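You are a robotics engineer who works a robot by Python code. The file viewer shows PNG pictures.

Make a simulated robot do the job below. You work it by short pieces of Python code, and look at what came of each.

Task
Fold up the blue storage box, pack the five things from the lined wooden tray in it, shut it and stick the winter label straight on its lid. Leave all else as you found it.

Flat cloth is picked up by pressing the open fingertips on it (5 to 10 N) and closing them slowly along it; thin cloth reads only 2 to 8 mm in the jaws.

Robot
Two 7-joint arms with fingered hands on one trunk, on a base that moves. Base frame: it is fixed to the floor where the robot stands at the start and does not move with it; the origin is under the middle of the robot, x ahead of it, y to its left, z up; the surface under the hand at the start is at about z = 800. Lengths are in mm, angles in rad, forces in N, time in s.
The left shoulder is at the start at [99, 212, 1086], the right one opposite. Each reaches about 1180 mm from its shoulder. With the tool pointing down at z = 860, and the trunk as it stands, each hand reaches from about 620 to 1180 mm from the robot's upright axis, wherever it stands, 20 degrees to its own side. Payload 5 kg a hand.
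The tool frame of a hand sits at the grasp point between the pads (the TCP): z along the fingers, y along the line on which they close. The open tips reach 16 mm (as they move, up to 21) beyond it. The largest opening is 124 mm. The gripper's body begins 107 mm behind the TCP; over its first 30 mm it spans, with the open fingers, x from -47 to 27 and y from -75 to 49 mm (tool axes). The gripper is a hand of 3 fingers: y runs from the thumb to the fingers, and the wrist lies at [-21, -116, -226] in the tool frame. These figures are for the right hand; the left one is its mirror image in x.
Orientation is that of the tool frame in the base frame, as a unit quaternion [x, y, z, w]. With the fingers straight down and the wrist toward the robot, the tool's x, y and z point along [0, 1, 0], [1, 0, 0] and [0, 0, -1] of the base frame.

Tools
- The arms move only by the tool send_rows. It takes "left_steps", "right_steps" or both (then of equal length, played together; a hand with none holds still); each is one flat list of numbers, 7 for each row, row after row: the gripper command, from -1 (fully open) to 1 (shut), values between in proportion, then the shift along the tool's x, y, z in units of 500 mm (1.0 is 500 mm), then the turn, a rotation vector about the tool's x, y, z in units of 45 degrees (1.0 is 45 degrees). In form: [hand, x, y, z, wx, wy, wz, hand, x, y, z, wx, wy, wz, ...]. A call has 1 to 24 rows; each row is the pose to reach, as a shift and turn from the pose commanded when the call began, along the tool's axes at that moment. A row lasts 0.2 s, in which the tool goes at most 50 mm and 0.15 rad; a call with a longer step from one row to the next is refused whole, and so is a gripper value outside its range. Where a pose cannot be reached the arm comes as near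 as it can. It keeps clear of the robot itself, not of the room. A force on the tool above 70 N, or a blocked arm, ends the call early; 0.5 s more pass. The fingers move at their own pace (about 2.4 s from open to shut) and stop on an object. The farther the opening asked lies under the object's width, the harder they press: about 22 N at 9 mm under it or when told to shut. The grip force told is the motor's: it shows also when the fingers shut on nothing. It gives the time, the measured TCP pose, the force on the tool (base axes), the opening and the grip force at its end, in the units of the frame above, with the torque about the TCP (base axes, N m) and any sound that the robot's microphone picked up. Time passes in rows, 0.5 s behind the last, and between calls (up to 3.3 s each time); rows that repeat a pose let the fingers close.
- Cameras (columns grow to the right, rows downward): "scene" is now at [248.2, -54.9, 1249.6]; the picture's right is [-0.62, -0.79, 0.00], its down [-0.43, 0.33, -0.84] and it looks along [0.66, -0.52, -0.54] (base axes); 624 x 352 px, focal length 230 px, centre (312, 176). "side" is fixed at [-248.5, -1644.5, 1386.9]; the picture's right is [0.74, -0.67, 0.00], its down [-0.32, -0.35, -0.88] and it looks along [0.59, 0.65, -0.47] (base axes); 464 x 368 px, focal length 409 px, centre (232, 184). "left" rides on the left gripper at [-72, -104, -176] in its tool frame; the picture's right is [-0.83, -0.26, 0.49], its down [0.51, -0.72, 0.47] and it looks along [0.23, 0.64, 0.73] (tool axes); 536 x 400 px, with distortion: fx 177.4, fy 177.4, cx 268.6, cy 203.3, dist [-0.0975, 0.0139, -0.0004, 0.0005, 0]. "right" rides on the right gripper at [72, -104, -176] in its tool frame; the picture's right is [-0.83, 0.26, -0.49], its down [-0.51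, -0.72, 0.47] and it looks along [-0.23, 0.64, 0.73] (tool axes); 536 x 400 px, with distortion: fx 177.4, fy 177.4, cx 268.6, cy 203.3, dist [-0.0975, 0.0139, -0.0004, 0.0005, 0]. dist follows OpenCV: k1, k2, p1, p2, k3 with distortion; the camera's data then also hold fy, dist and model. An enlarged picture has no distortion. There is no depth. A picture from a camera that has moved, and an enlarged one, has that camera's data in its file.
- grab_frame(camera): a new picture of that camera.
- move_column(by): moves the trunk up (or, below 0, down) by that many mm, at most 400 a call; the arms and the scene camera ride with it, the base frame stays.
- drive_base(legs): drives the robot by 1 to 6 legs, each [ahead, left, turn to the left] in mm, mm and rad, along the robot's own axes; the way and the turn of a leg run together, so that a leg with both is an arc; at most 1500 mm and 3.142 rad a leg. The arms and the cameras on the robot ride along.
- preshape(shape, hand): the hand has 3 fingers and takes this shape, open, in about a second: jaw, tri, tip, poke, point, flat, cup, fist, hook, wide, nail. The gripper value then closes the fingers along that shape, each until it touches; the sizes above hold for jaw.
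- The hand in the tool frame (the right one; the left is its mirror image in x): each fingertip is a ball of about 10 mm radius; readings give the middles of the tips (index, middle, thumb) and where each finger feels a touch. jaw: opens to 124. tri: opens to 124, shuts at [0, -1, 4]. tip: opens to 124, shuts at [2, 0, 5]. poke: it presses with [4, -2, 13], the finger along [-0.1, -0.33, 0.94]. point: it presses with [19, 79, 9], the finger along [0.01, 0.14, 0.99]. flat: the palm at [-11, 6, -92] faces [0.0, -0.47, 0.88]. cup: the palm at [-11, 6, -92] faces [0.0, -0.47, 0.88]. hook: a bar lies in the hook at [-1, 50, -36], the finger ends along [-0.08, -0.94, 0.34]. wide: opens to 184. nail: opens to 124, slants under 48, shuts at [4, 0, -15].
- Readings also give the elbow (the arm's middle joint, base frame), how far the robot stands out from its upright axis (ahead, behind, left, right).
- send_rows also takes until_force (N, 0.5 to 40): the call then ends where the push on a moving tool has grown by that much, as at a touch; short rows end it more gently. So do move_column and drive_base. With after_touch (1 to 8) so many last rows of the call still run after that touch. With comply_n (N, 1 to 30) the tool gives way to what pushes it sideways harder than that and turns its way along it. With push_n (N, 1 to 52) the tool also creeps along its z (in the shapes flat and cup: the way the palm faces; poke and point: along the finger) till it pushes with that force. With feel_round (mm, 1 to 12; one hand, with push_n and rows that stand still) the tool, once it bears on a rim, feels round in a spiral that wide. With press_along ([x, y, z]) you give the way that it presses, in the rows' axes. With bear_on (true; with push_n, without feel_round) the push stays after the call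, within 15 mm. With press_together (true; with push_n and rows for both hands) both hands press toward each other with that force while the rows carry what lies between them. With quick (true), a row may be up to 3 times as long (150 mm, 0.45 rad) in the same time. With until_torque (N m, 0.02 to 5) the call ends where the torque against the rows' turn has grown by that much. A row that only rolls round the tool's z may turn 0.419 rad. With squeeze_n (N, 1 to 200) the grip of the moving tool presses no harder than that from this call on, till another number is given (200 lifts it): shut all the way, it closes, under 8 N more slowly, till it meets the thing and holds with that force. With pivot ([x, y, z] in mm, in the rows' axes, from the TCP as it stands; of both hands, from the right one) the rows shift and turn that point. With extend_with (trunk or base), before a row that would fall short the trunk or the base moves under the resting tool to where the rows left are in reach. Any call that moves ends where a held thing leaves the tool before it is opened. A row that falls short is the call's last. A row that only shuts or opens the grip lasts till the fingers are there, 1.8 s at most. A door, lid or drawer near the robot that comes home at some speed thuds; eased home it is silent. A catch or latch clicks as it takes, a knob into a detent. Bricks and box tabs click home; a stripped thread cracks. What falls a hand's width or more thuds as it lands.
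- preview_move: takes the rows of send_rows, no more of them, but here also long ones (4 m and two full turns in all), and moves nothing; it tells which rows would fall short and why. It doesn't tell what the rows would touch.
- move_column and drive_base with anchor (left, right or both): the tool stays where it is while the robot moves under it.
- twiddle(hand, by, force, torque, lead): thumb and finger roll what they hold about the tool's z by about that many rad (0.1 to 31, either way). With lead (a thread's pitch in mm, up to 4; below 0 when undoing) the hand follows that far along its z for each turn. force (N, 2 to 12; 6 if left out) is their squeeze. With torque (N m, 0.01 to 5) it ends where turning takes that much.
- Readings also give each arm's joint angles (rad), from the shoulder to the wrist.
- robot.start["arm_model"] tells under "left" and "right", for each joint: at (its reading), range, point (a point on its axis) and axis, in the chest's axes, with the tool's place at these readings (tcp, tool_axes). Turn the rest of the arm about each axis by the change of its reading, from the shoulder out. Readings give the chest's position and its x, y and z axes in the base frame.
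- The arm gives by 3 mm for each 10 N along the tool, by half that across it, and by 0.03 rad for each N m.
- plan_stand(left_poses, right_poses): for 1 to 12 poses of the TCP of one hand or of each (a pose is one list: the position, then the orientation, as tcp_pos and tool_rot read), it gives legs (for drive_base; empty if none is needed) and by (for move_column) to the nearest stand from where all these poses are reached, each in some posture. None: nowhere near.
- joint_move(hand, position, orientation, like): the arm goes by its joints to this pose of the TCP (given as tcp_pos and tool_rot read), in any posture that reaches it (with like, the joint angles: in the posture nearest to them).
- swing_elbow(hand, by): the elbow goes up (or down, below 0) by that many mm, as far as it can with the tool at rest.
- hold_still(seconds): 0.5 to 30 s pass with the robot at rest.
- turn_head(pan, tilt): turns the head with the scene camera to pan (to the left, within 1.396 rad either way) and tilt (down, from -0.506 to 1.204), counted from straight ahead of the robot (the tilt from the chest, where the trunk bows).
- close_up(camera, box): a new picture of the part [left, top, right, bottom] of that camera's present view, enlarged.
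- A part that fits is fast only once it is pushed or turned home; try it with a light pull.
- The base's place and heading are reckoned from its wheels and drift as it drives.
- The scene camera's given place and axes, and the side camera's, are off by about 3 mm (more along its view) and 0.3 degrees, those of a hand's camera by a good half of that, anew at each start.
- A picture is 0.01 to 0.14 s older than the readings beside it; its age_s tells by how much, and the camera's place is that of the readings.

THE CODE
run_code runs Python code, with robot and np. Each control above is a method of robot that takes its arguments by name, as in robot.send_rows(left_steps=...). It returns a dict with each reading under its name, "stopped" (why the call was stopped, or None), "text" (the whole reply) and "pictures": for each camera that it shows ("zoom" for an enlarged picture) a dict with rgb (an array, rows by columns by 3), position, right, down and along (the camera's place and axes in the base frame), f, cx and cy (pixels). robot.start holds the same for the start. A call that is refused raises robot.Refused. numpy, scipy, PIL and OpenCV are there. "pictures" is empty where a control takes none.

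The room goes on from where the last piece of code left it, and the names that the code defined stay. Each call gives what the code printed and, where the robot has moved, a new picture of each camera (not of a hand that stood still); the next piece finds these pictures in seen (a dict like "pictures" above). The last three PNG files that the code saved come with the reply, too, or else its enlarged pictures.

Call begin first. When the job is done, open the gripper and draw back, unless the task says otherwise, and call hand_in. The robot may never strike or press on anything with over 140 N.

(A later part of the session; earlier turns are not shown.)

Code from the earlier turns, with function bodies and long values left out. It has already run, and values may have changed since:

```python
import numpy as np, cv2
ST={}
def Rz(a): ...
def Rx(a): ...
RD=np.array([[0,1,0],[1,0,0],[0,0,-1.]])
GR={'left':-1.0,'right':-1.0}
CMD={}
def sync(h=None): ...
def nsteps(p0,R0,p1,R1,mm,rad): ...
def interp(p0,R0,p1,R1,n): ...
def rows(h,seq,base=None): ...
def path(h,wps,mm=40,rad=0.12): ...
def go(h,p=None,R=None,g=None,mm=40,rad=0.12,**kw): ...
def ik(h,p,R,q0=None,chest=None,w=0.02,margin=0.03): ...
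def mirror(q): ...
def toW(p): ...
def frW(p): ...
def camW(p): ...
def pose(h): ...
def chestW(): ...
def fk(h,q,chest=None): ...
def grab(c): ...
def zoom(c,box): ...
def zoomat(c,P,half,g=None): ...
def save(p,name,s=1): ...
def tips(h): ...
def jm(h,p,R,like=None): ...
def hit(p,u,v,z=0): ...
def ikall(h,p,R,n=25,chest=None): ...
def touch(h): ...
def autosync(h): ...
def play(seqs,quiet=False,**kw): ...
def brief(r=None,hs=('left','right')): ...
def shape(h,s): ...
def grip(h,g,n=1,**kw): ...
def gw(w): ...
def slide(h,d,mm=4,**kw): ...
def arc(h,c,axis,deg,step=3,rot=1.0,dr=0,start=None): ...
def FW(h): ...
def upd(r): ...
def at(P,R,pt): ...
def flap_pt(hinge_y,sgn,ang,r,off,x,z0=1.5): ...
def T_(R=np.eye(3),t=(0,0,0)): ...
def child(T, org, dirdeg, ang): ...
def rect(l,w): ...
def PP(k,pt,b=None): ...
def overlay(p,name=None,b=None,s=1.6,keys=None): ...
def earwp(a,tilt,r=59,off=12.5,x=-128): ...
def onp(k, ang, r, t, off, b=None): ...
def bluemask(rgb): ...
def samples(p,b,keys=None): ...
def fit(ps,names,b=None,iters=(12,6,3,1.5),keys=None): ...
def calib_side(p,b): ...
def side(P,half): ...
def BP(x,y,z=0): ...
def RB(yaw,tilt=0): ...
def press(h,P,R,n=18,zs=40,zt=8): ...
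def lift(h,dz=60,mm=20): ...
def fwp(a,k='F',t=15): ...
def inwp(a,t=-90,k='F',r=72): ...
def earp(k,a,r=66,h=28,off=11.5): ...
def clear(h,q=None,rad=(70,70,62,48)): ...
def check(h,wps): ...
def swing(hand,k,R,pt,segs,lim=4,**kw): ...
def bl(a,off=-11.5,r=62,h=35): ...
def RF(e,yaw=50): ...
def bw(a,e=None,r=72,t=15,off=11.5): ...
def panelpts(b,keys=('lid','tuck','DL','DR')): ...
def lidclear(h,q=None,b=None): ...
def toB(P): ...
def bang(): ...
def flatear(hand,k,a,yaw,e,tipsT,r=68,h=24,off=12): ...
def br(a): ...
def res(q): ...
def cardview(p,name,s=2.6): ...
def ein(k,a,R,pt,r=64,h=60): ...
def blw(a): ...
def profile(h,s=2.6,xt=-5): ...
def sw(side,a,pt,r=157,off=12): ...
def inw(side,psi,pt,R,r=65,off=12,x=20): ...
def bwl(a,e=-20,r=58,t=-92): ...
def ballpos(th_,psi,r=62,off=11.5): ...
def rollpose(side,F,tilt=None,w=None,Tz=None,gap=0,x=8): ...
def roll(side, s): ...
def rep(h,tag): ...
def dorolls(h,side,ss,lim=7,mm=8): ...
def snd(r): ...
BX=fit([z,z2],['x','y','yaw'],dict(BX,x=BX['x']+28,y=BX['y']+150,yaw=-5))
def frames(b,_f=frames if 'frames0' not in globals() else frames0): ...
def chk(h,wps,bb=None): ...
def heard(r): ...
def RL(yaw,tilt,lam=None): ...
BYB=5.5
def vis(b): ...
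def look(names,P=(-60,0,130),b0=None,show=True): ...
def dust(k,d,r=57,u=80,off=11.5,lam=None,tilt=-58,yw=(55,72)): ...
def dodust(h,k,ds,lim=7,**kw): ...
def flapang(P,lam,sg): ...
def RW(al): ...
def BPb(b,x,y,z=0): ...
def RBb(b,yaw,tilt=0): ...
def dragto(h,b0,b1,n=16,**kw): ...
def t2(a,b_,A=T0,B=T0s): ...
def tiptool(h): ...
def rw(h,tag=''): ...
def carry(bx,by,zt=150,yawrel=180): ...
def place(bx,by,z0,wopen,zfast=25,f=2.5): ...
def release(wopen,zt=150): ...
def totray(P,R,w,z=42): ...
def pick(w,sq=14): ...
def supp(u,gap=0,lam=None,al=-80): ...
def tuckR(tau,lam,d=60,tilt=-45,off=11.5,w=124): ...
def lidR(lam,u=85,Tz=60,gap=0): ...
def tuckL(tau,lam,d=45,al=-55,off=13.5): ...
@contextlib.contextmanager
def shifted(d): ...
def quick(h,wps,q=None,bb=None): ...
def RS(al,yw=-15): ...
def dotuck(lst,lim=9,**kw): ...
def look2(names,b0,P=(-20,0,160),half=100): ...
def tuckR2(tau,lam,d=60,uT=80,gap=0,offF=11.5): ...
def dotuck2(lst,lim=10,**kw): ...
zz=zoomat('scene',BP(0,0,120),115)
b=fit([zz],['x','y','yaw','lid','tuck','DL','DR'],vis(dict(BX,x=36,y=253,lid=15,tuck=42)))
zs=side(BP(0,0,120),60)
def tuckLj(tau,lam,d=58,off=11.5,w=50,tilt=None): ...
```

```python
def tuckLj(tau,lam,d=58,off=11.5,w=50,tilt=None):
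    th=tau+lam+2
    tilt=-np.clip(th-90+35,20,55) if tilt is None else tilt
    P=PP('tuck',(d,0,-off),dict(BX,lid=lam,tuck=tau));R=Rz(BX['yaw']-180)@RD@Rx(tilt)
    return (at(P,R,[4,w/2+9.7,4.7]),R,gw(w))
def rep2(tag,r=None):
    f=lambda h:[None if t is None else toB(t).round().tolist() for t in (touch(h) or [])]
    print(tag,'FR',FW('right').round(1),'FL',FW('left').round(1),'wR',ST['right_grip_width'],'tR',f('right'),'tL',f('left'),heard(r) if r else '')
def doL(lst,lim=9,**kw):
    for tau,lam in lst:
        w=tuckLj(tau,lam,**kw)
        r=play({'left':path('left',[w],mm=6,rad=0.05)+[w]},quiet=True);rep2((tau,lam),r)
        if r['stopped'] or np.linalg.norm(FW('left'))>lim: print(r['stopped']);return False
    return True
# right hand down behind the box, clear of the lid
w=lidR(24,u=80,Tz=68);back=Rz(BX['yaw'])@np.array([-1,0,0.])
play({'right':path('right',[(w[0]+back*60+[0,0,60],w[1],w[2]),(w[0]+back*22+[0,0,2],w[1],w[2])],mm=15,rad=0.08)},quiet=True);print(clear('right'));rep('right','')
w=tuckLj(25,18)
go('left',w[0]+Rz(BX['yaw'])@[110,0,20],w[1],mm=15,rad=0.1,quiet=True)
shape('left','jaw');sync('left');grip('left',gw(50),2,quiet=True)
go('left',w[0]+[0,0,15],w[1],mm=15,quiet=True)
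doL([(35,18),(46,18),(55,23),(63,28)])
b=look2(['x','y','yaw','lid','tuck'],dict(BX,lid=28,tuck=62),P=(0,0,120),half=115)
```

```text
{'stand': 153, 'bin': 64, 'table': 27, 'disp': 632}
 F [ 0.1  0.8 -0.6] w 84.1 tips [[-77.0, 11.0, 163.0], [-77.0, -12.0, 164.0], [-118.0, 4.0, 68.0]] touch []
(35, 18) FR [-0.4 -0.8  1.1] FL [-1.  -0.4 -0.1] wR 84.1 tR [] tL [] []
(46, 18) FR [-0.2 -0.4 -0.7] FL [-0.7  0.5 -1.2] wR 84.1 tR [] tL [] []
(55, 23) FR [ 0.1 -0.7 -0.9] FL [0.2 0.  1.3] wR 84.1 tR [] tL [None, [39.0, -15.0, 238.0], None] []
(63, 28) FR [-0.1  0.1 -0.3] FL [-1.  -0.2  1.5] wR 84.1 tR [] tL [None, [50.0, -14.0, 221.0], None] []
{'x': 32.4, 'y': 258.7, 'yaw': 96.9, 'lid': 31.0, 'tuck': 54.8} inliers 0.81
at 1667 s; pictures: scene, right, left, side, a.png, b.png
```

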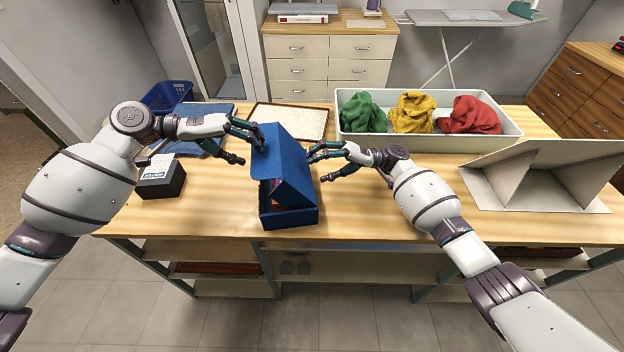

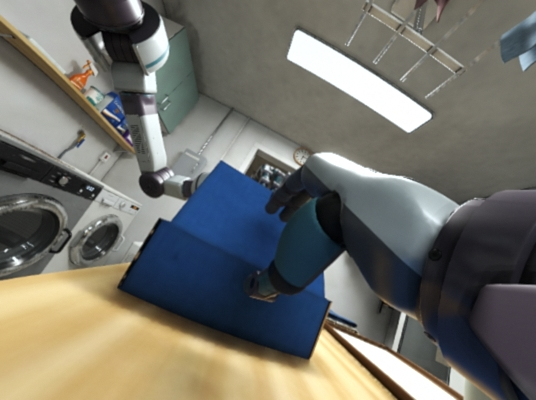

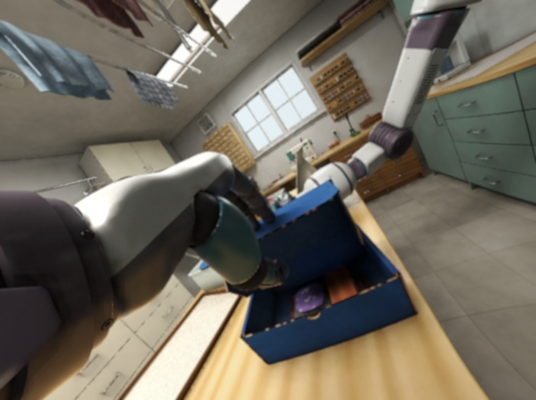

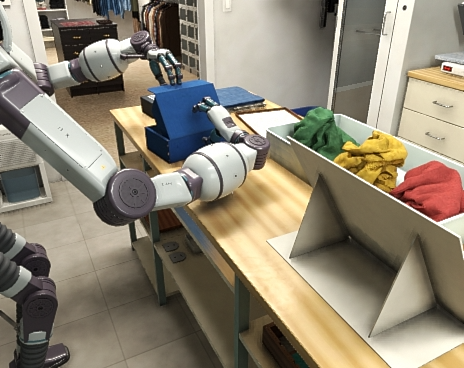

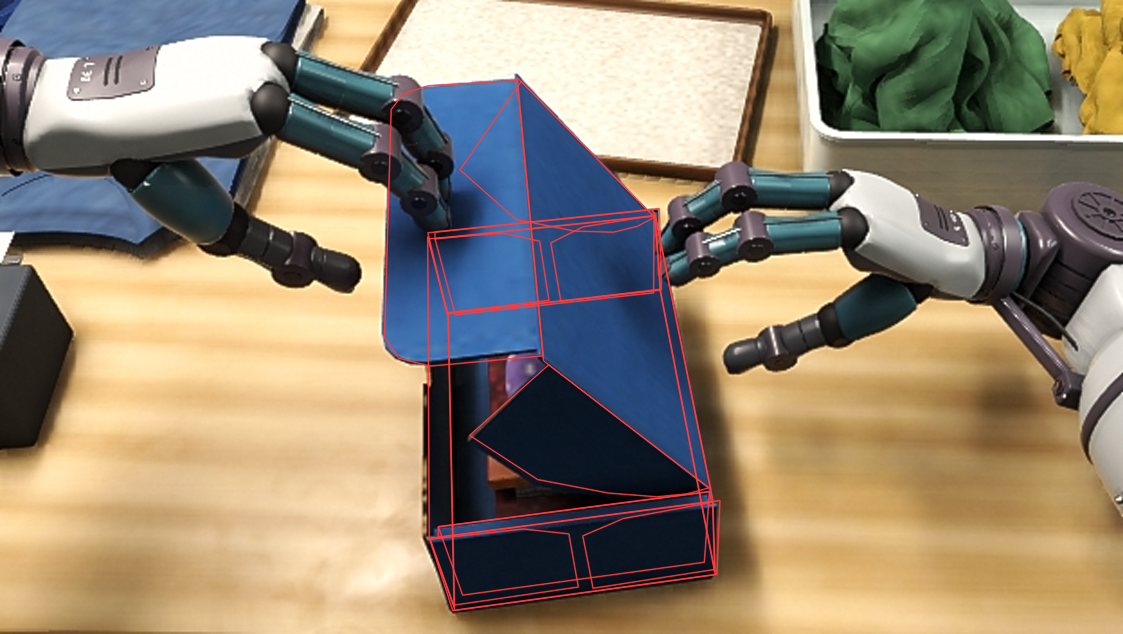

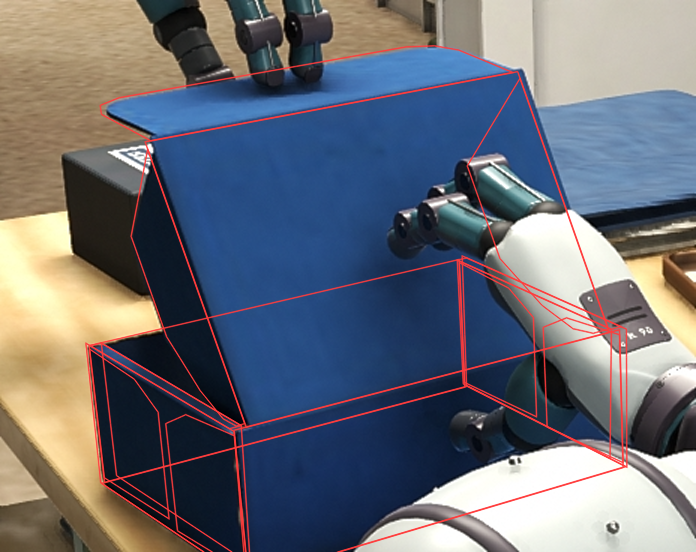

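```python
def lidR(lam,u=80,Tz=68,gap=0):
    F=toB(PP('lid',(u,0,-11.5),dict(BX,lid=lam)));T=np.array([-83-12.5-gap,0,Tz]);dd=F-T
    tilt=-np.degrees(np.arctan2(dd[2],dd[0]));w=np.linalg.norm(dd)-19.5;R=Rz(BX['yaw'])@RD@Rx(tilt)
    return (at(BP(*F),R,[-4,w/2+9.7,4.7]),R,gw(w))
w=lidR(25,gap=1);r=play({'right':path('right',[w],mm=4,rad=0.04)+[w]},quiet=True);rep2('stop',r);rep('right','')
doL([(64,31),(72,31),(80,31)],d=45)
b=look2(['x','y','yaw','lid','tuck'],dict(BX,lid=32,tuck=76),P=(0,0,120),half=115)
```

```text
stop FR [-0.1  0.6 -0.3] FL [-0.7 -0.2  1. ] wR 84.1 tR [] tL [None, [52.0, -17.0, 219.0], None] []
 F [-0.1  0.6 -0.3] w 84.1 tips [[-52.0, 11.0, 162.0], [-53.0, -12.0, 163.0], [-97.0, 3.0, 68.0]] touch []
(64, 31) FR [-0.8 -0.4 -0.3] FL [-0.5  1.8  2.9] wR 84.1 tR [] tL [None, [47.0, -12.0, 213.0], None] []
(72, 31) FR [ 0.  -0.2  1.5] FL [-0.8  1.7  3.1] wR 84.1 tR [] tL [None, [45.0, -11.0, 210.0], None] []
(80, 31) FR [-0.   0.5 -0.3] FL [0.4 2.8 4.1] wR 84.1 tR [] tL [None, [43.0, -14.0, 203.0], None] []
{'x': 32.4, 'y': 257.2, 'yaw': 96.9, 'lid': 36.0, 'tuck': 64.8} inliers 0.76
at 1671 s; pictures: scene, right, left, side, a.png, b.png
```

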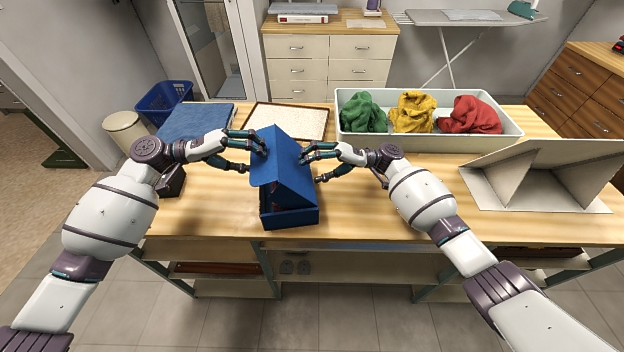

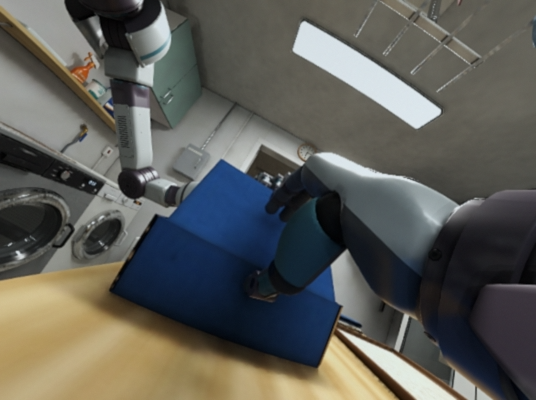

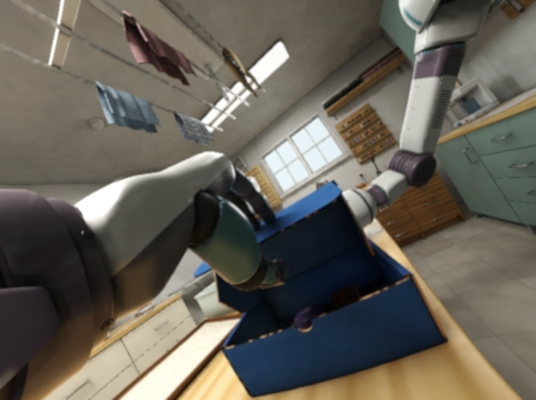

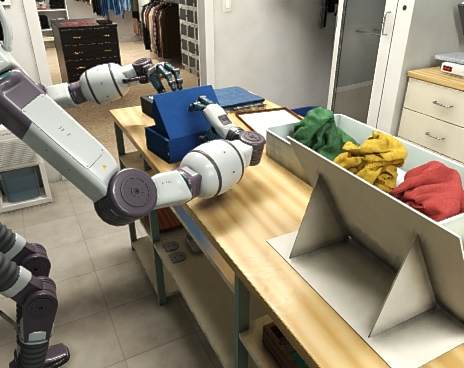

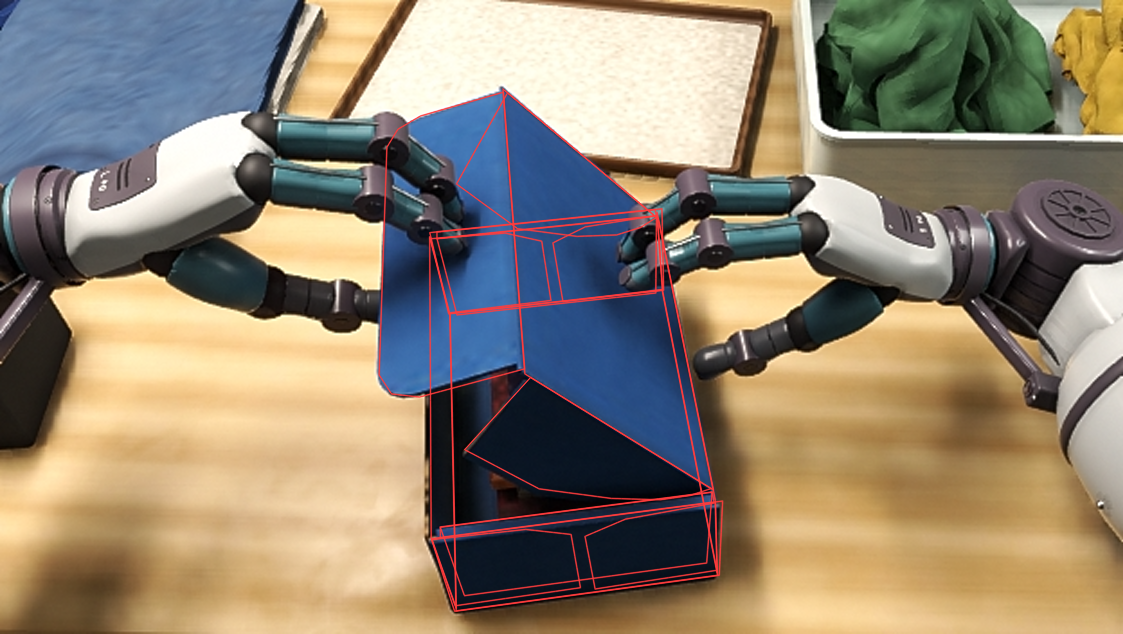

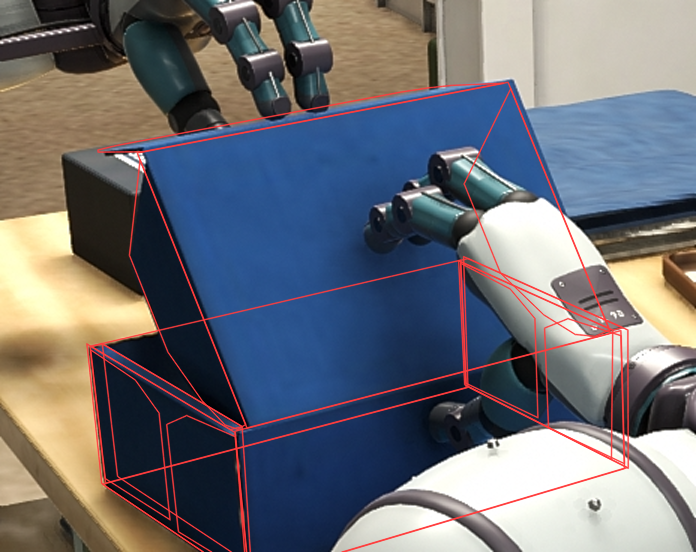

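```python
rep('left','');p,R=pose('left')
print(tiptool('left').round(1),(R.T@(np.array(touch('left')[1])-tips('left')[1])).round(1))
z=zoomat('scene',tips('left')[0],25);save(z['rgb'],'a.png')
z=side(tips('left')[0],14);save(z['rgb'],'b.png')
```

```text
F [0.4 2.8 4.1] w 49.7 tips [[52.0, 14.0, 211.0], [51.0, -12.0, 212.0], [93.0, 5.0, 153.0]] touch [None, [43.0, -14.0, 203.0], None]
[[ -9.2  34.6   4.6]
 [ 16.3  35.8   4.6]
 [ -0.6 -35.8   3.8]] [ 2.5 -2.5 11.5]
at 1671 s; pictures: a.png, b.png
```

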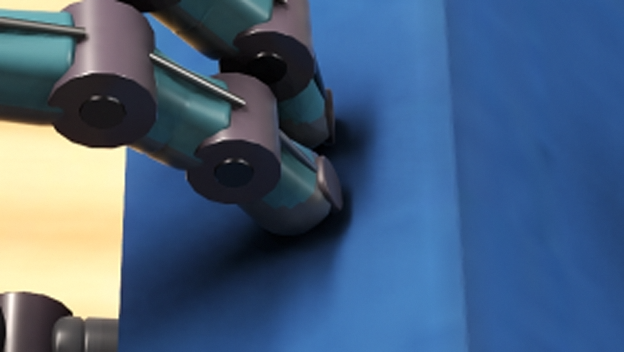

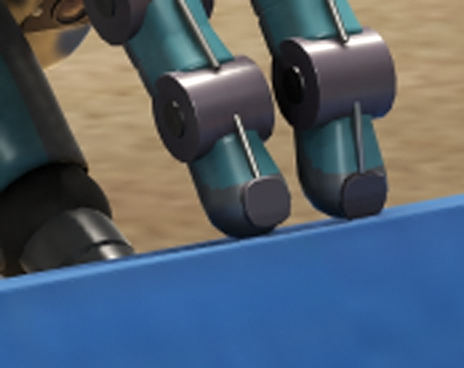

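```python
doL([(66,31),(52,28),(38,22),(25,20)],d=50)
b=look2(['x','y','yaw','lid','tuck'],dict(BX,lid=23,tuck=46),P=(0,0,120),half=115)
w=tuckLj(25,20,d=62,w=120,tilt=-25);go('left',w[0]+[0,0,8],w[1],w[2],mm=8,quiet=True);grip('left',gw(120),2,quiet=True);rep('left','')
z=zoomat('scene',tips('left')[0],35);save(z['rgb'],'c.png')
```

```text
(66, 31) FR [ 0.1  0.9 -0.1] FL [0.1 0.  0.8] wR 84.1 tR [] tL [None, [51.0, -15.0, 211.0], None] []
(52, 28) FR [-0.6 -0.8  0.3] FL [-0.1 -0.   1. ] wR 84.1 tR [] tL [None, [43.0, -16.0, 229.0], None] []
(38, 22) FR [ 0.3 -0.5  1.1] FL [-0.2 -0.2 -0.7] wR 84.1 tR [None, [-43.0, -14.0, 158.0], None] tL [] []
(25, 20) FR [ 0.7 -3.1  1.3] FL [-0.1  1.1  0.4] wR 84.0 tR [None, [-43.0, -12.0, 157.0], None] tL [None, None, [69.0, 4.0, 244.0]] []
{'x': 32.4, 'y': 257.0, 'yaw': 96.8, 'lid': 27.0, 'tuck': 44.7} inliers 0.78
 F [ 0.  -0.2 -0. ] w 117.0 tips [[18.0, 13.0, 290.0], [16.0, -11.0, 289.0], [144.0, 3.0, 230.0]] touch []
at 1680 s; pictures: scene, left, side, a.png, b.png, c.png
```

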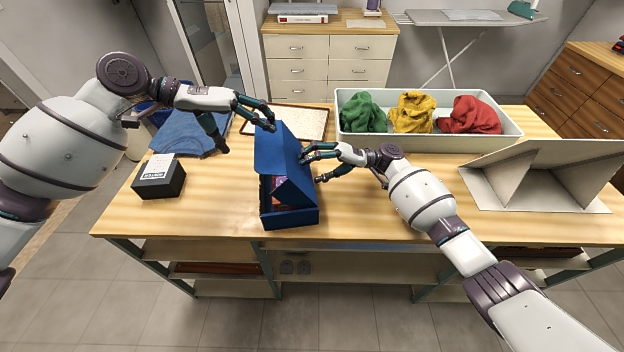

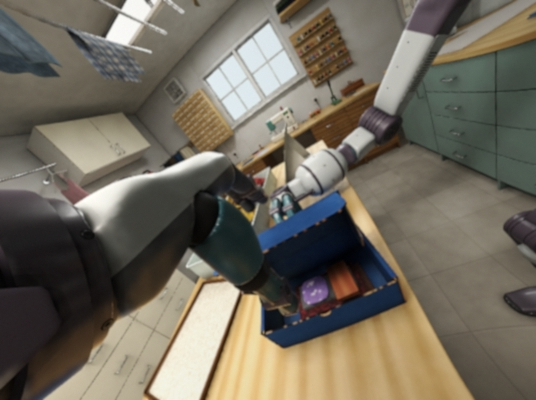

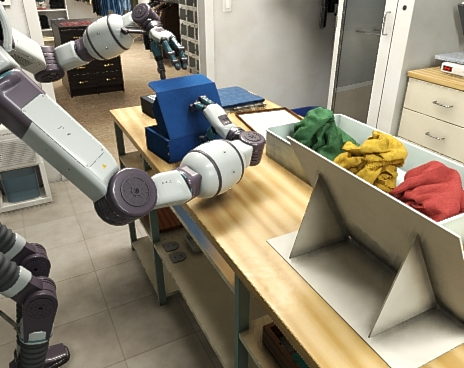

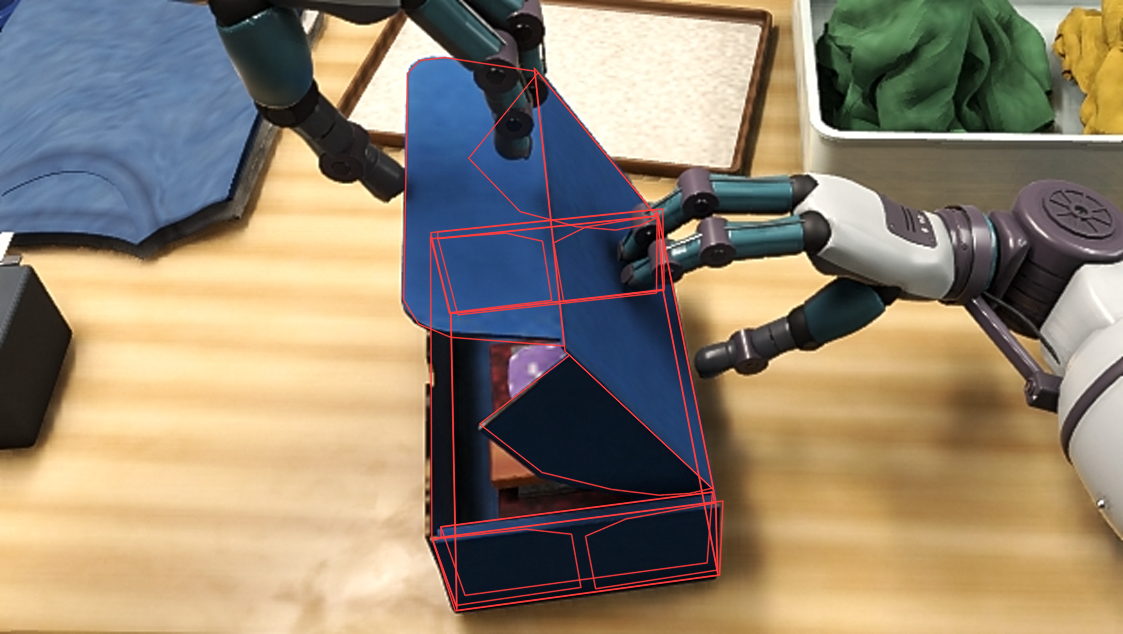

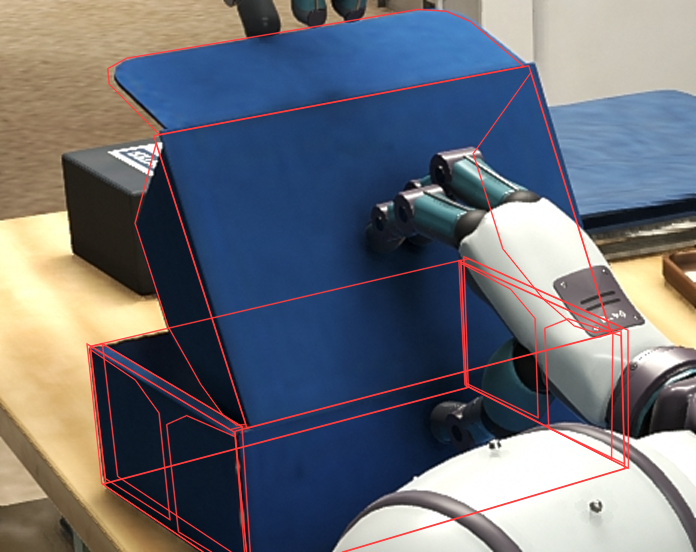

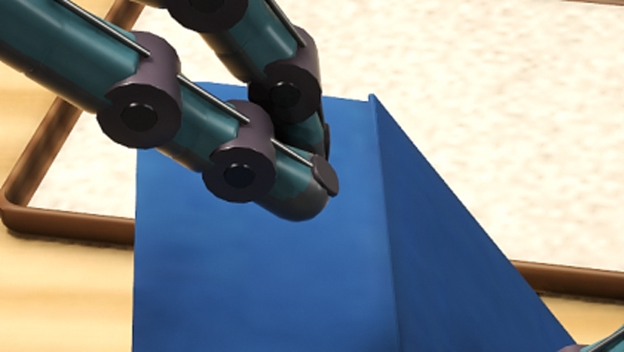

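```python
BX.update(x=b['x'],y=b['y'],yaw=b['yaw'])
def tuckLj(tau,lam,d=58,off=11.5,w=120,tilt=None):
    th=tau+lam+2
    tilt=-np.interp(th,[74,130],[28,52]) if tilt is None else tilt
    P=PP('tuck',(d,0,-off),dict(BX,lid=lam,tuck=tau));R=Rz(BX['yaw']-180)@RD@Rx(tilt)
    return (at(P,R,[4,w/2+10.5,4.7]),R,gw(w))
doL([(36,27),(45,27),(54,28),(63,29),(72,30),(81,31)],d=61)
rep('left','')
b=look2(['x','y','yaw','lid','tuck'],dict(BX,lid=32,tuck=76),P=(0,0,120),half=115)
```

```text
(36, 27) FR [-0.3 -0.3  1.1] FL [ 0.4 -0.5  0.2] wR 83.9 tR [None, [-43.0, -11.0, 158.0], None] tL [] []
(45, 27) FR [-0.7 -0.7  1.3] FL [-0.6  0.2 -0.3] wR 83.9 tR [None, [-42.0, -9.0, 157.0], None] tL [] []
(54, 28) FR [ 0.4 -0.   0.1] FL [-0.6  0.3  0.9] wR 84.2 tR [] tL [None, [61.0, -11.0, 232.0], None] []
(63, 29) FR [-0.3 -1.   0.2] FL [0.2 0.1 1.8] wR 84.2 tR [] tL [[66.0, 14.0, 220.0], [66.0, -10.0, 220.0], None] []
(72, 30) FR [-0.1 -0.8  0.3] FL [-1.   0.8  2.7] wR 84.2 tR [] tL [[70.0, 14.0, 203.0], None, None] []
(81, 31) FR [ 0.1 -0.5  0.3] FL [1.3 2.1 1.7] wR 84.2 tR [] tL [[71.0, 15.0, 189.0], None, None] []
 F [1.3 2.1 1.7] w 114.5 tips [[75.0, 14.0, 196.0], [69.0, -9.0, 204.0], [168.0, 6.0, 105.0]] touch [[71.0, 15.0, 189.0], None, None]
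{'x': 33.0, 'y': 255.9, 'yaw': 97.1, 'lid': 37.6, 'tuck': 69.0} inliers 0.81
at 1688 s; pictures: scene, left, side, a.png, b.png
```

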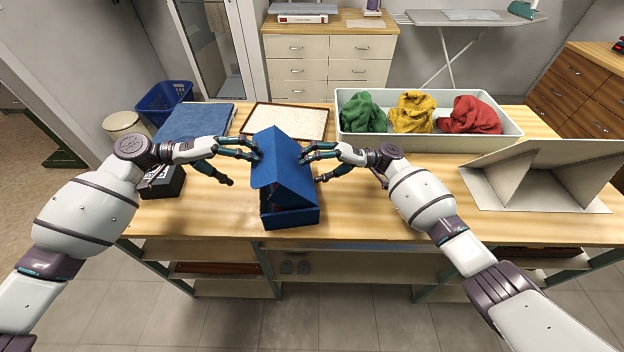

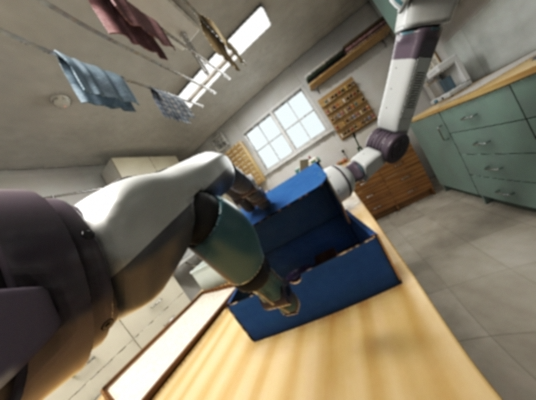

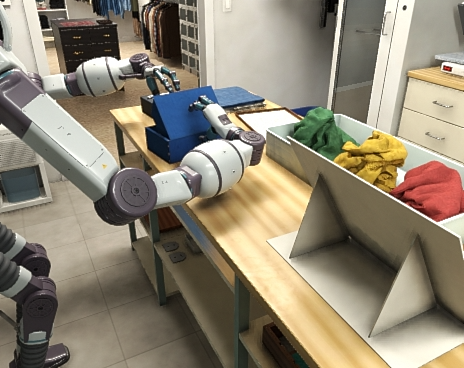

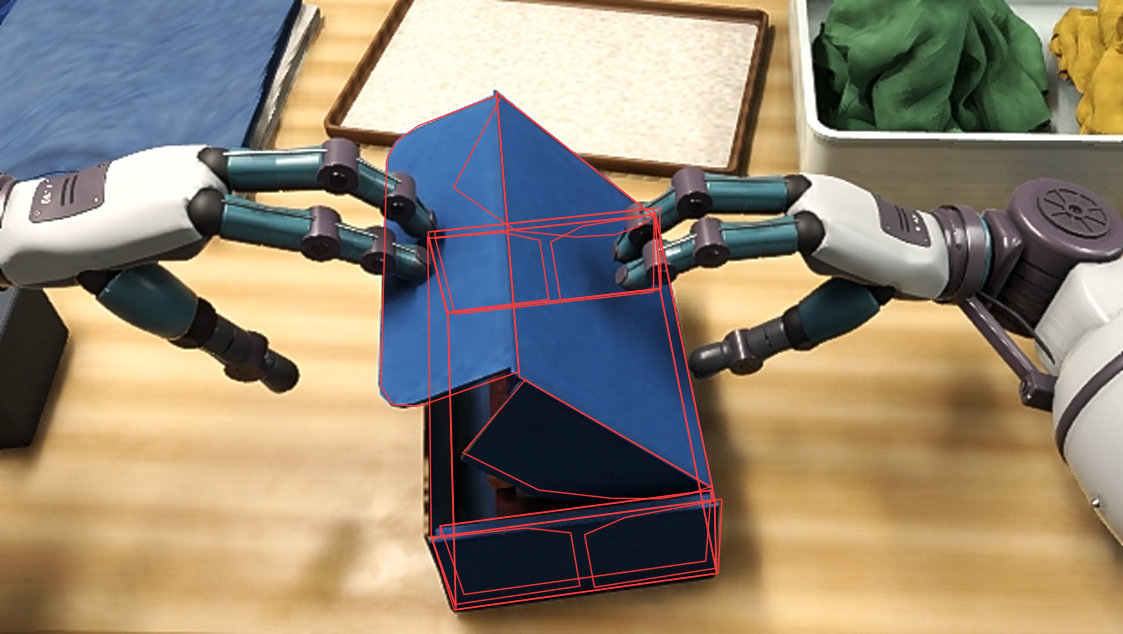

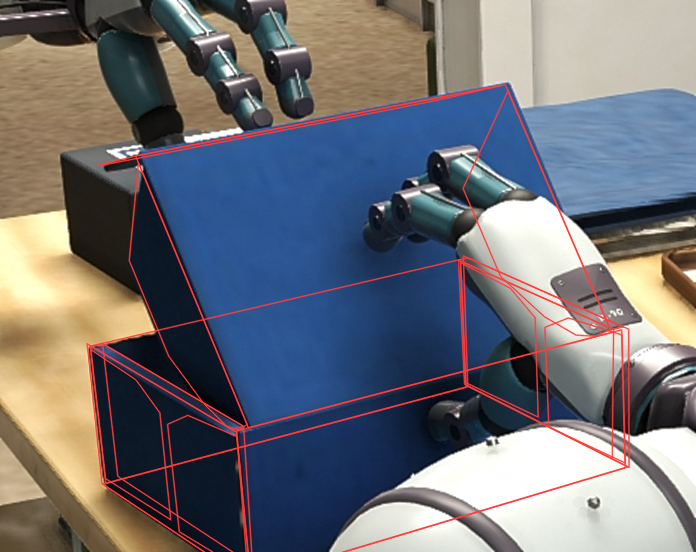

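```python
BX.update(x=b['x'],y=b['y'],yaw=b['yaw'])
doL([(90,31),(99,31),(108,31)],d=58)
rep('left','')
b=look2(['x','y','yaw','lid','tuck'],dict(BX,lid=38,tuck=92),P=(0,0,120),half=115)
```

```text
(90, 31) FR [ 0.5 -1.3  1.7] FL [-0.1  2.4  2.8] wR 84.2 tR [None, None, [-84.0, 4.0, 68.0]] tL [[64.0, 14.0, 182.0], None, None] []
(99, 31) FR [-0.2 -0.9 -0.5] FL [0.1 2.8 2.5] wR 84.1 tR [None, None, [-84.0, 4.0, 68.0]] tL [[59.0, 13.0, 174.0], None, None] []
(108, 31) FR [ 1.1 -0.7  0. ] FL [-1.4  3.3  4.8] wR 84.1 tR [None, None, [-85.0, 3.0, 69.0]] tL [[51.0, 17.0, 170.0], [43.0, -5.0, 179.0], None] []
 F [-1.4  3.3  4.8] w 114.9 tips [[59.0, 13.0, 172.0], [54.0, -9.0, 182.0], [140.0, 5.0, 71.0]] touch [[51.0, 17.0, 170.0], [43.0, -5.0, 179.0], None]
{'x': 33.2, 'y': 252.1, 'yaw': 97.3, 'lid': 37.7, 'tuck': 100.0} inliers 0.75
at 1691 s; pictures: scene, left, side, a.png, b.png
```

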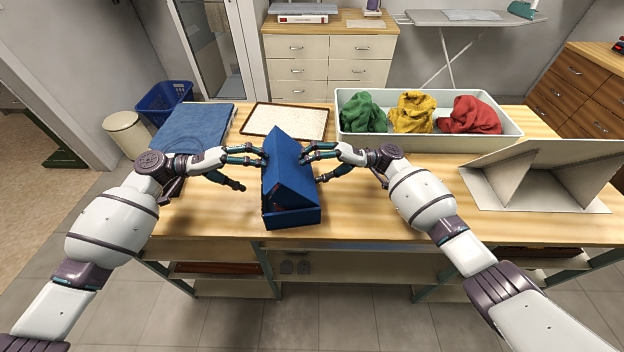

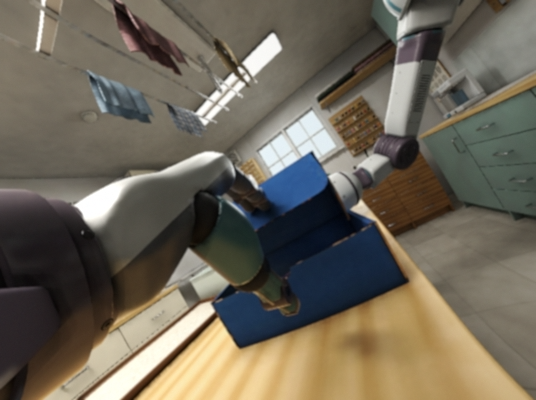

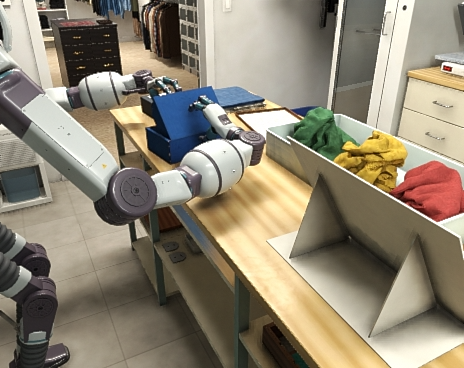

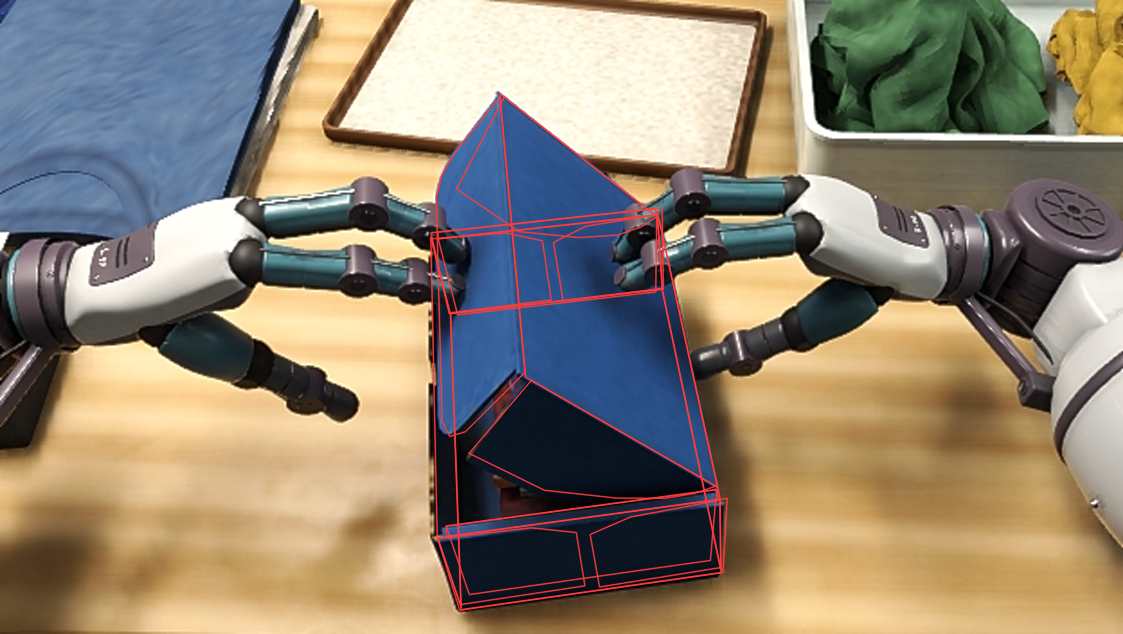

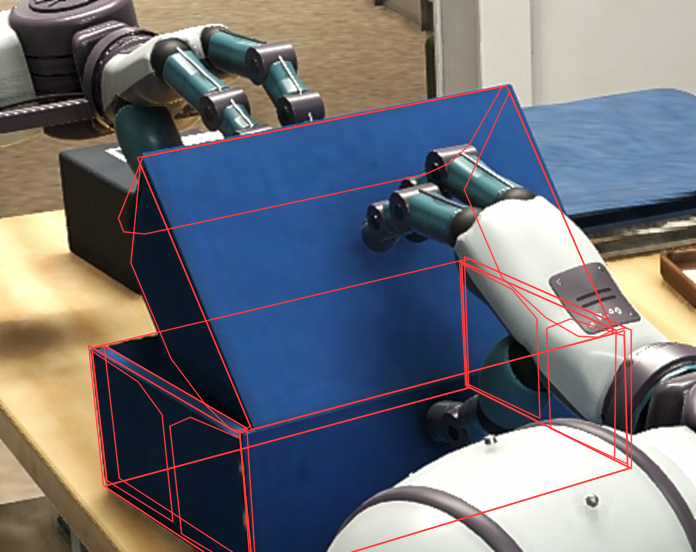

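```python
BX.update(x=b['x'],y=b['y']+0.5,yaw=b['yaw'])
def both(lam,tau,wl,d=52,lamL=None,lim=10,gapR=-1.5,u=80):
    wR=lidR(lam,u=u,gap=gapR);wL=tuckLj(tau,lam if lamL is None else lamL,d=d,w=wl,tilt=-52)
    sR=path('right',[wR],mm=5,rad=0.04);sL=path('left',[wL],mm=5,rad=0.04);n=max(len(sR),len(sL))
    def res(h,w,n):
        p0,R0=CMD[h];g0=GR[h]
        return [(a,b_,g0+(w[2]-g0)*(i+1)/n) for i,(a,b_) in enumerate(interp(p0,R0,w[0],w[1],n))]+[w]
    r=play({'right':res('right',wR,n),'left':res('left',wL,n)},quiet=True);rep2((lam,tau),r)
    if r['stopped']: print(r['stopped'])
    return not r['stopped'] and max(np.linalg.norm(FW('left')),np.linalg.norm(FW('right')))<lim
print(GR)
both(38,106,120,d=56,lamL=34) and both(42,106,105,d=54,lamL=40) and both(47,106,85,d=52,lamL=46) 
rep('left','');print(clear('left'))
b=look2(['x','y','yaw','lid','tuck'],dict(BX,lid=48,tuck=102),P=(0,0,110),half=115)
```

```text
{'left': -0.935483870967742, 'right': -0.3564135717308232}
(38, 106) FR [-0.2 -0.5  2. ] FL [0.5 3.2 1.8] wR 84.3 tR [None, [-27.0, -15.0, 149.0], None] tL [[55.0, 18.0, 166.0], [48.0, -3.0, 173.0], None] []
(42, 106) FR [-0.2 -0.4  0. ] FL [-0.4  2.6  2.8] wR 83.9 tR [None, None, [-86.0, 3.0, 67.0]] tL [None, [56.0, -4.0, 160.0], None] []
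(47, 106) FR [0.5 0.1 0.5] FL [-0.4  1.9  1.4] wR 84.0 tR [None, None, [-86.0, 3.0, 69.0]] tL [[61.0, 17.0, 147.0], [63.0, -6.0, 143.0], None] []
 F [-0.4  1.9  1.4] w 87.0 tips [[72.0, 13.0, 150.0], [71.0, -12.0, 151.0], [135.0, 4.0, 69.0]] touch [[61.0, 17.0, 147.0], [63.0, -6.0, 143.0], None]
{'stand': 882, 'bin': 500, 'table': 74, 'disp': 8}
{'x': 33.6, 'y': 248.0, 'yaw': 97.0, 'lid': 49.8, 'tuck': 99.2} inliers 0.80
at 1695 s; pictures: scene, right, left, side, a.png, b.png
```

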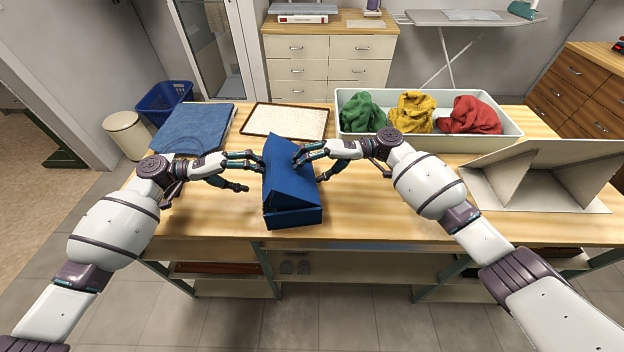

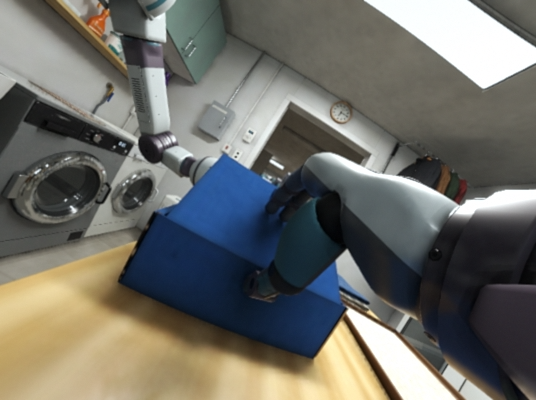

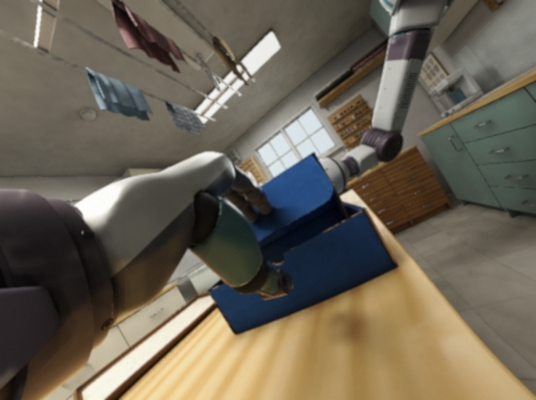

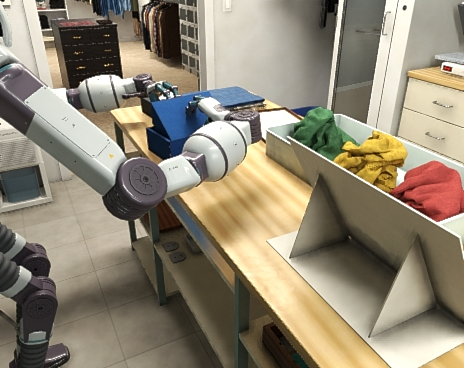

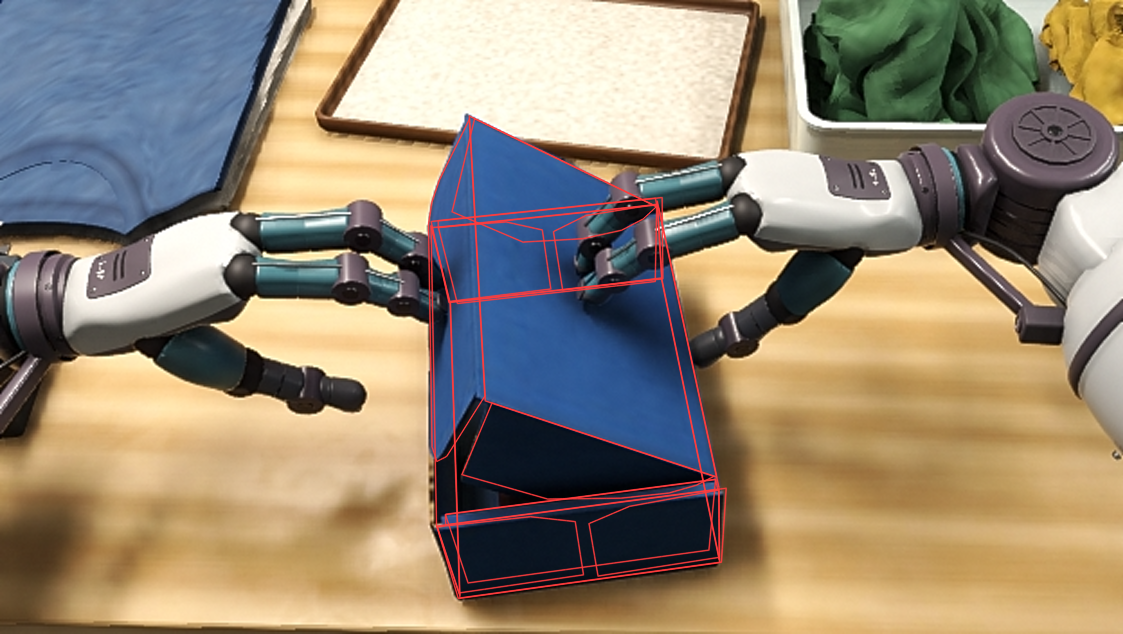

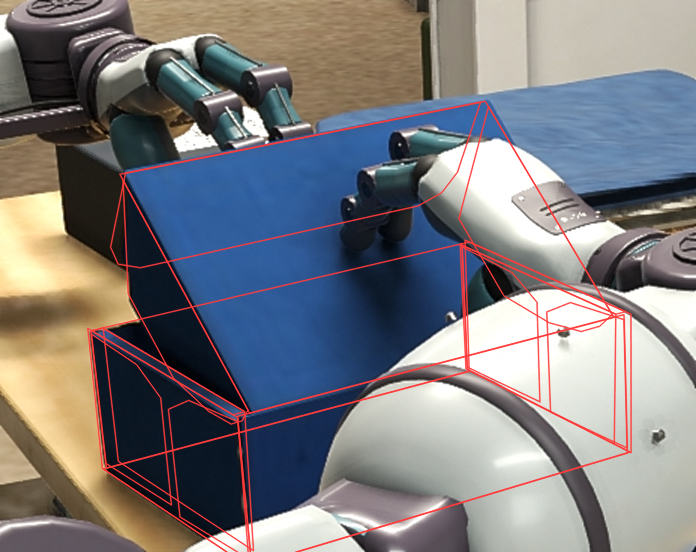

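```python
BX.update(x=b['x'],y=b['y'],yaw=b['yaw'])
def both(lam,tau,wl,d=52,lamL=None,lim=10,gapR=-5.5,u=80,tilt=-36):
    wR=lidR(lam,u=u,gap=gapR);wL=tuckLj(tau,lam if lamL is None else lamL,d=d,w=wl,tilt=tilt)
    sR=path('right',[wR],mm=5,rad=0.04);sL=path('left',[wL],mm=5,rad=0.04);n=max(len(sR),len(sL))
    def res(h,w,n):
        p0,R0=CMD[h];g0=GR[h]
        return [(a,b_,g0+(w[2]-g0)*(i+1)/n) for i,(a,b_) in enumerate(interp(p0,R0,w[0],w[1],n))]+[w]
    r=play({'right':res('right',wR,n),'left':res('left',wL,n)},quiet=True);rep2((lam,tau),r)
    if r['stopped']: print(r['stopped'])
    return not r['stopped'] and max(np.linalg.norm(FW('left')),np.linalg.norm(FW('right')))<lim
both(50,103,80,d=50,tilt=-42) and both(55,104,75,d=50,tilt=-34)
rep('left','');print(clear('left'))
b=look2(['x','y','yaw','lid','tuck'],dict(BX,lid=56,tuck=102),P=(20,0,100),half=100)
z=zoomat('scene',BP(75,70,95),22);save(overlay(z,b=vis(b),s=1.6),'b.png')
z=zoomat('left',BP(80,70,90),50);save(z['rgb'],'c.png')
print(toB(PP('tuck',(77,0,-1.5),b)),toB(PP('F',(83,0,1.5),b)))
```

```text
(50, 103) FR [ 1.3 -1.4 -0.5] FL [-1.4  1.7  1.7] wR 81.9 tR [None, None, [-81.0, 3.0, 68.0]] tL [[67.0, 18.0, 137.0], None, None] []
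(55, 104) FR [ 0.1 -3.4  1.7] FL [0.7 2.7 0.9] wR 79.5 tR [None, [-13.0, -12.0, 131.0], [-81.0, 4.0, 69.0]] tL [[72.0, 18.0, 121.0], None, None] []
 F [0.7 2.7 0.9] w 74.4 tips [[81.0, 13.0, 127.0], [80.0, -11.0, 129.0], [159.0, 5.0, 75.0]] touch [[72.0, 18.0, 121.0], None, None]
{'stand': 875, 'bin': 488, 'table': 133, 'disp': 76}
{'x': 33.2, 'y': 247.0, 'yaw': 96.9, 'lid': 54.4, 'tuck': 101.7} inliers 0.75
[ 80.3788579    0.40828051 101.6773201 ] [81.52325093  0.4069139  84.81353731]
at 1698 s; pictures: scene, right, left, side, a.png, b.png, c.png
```

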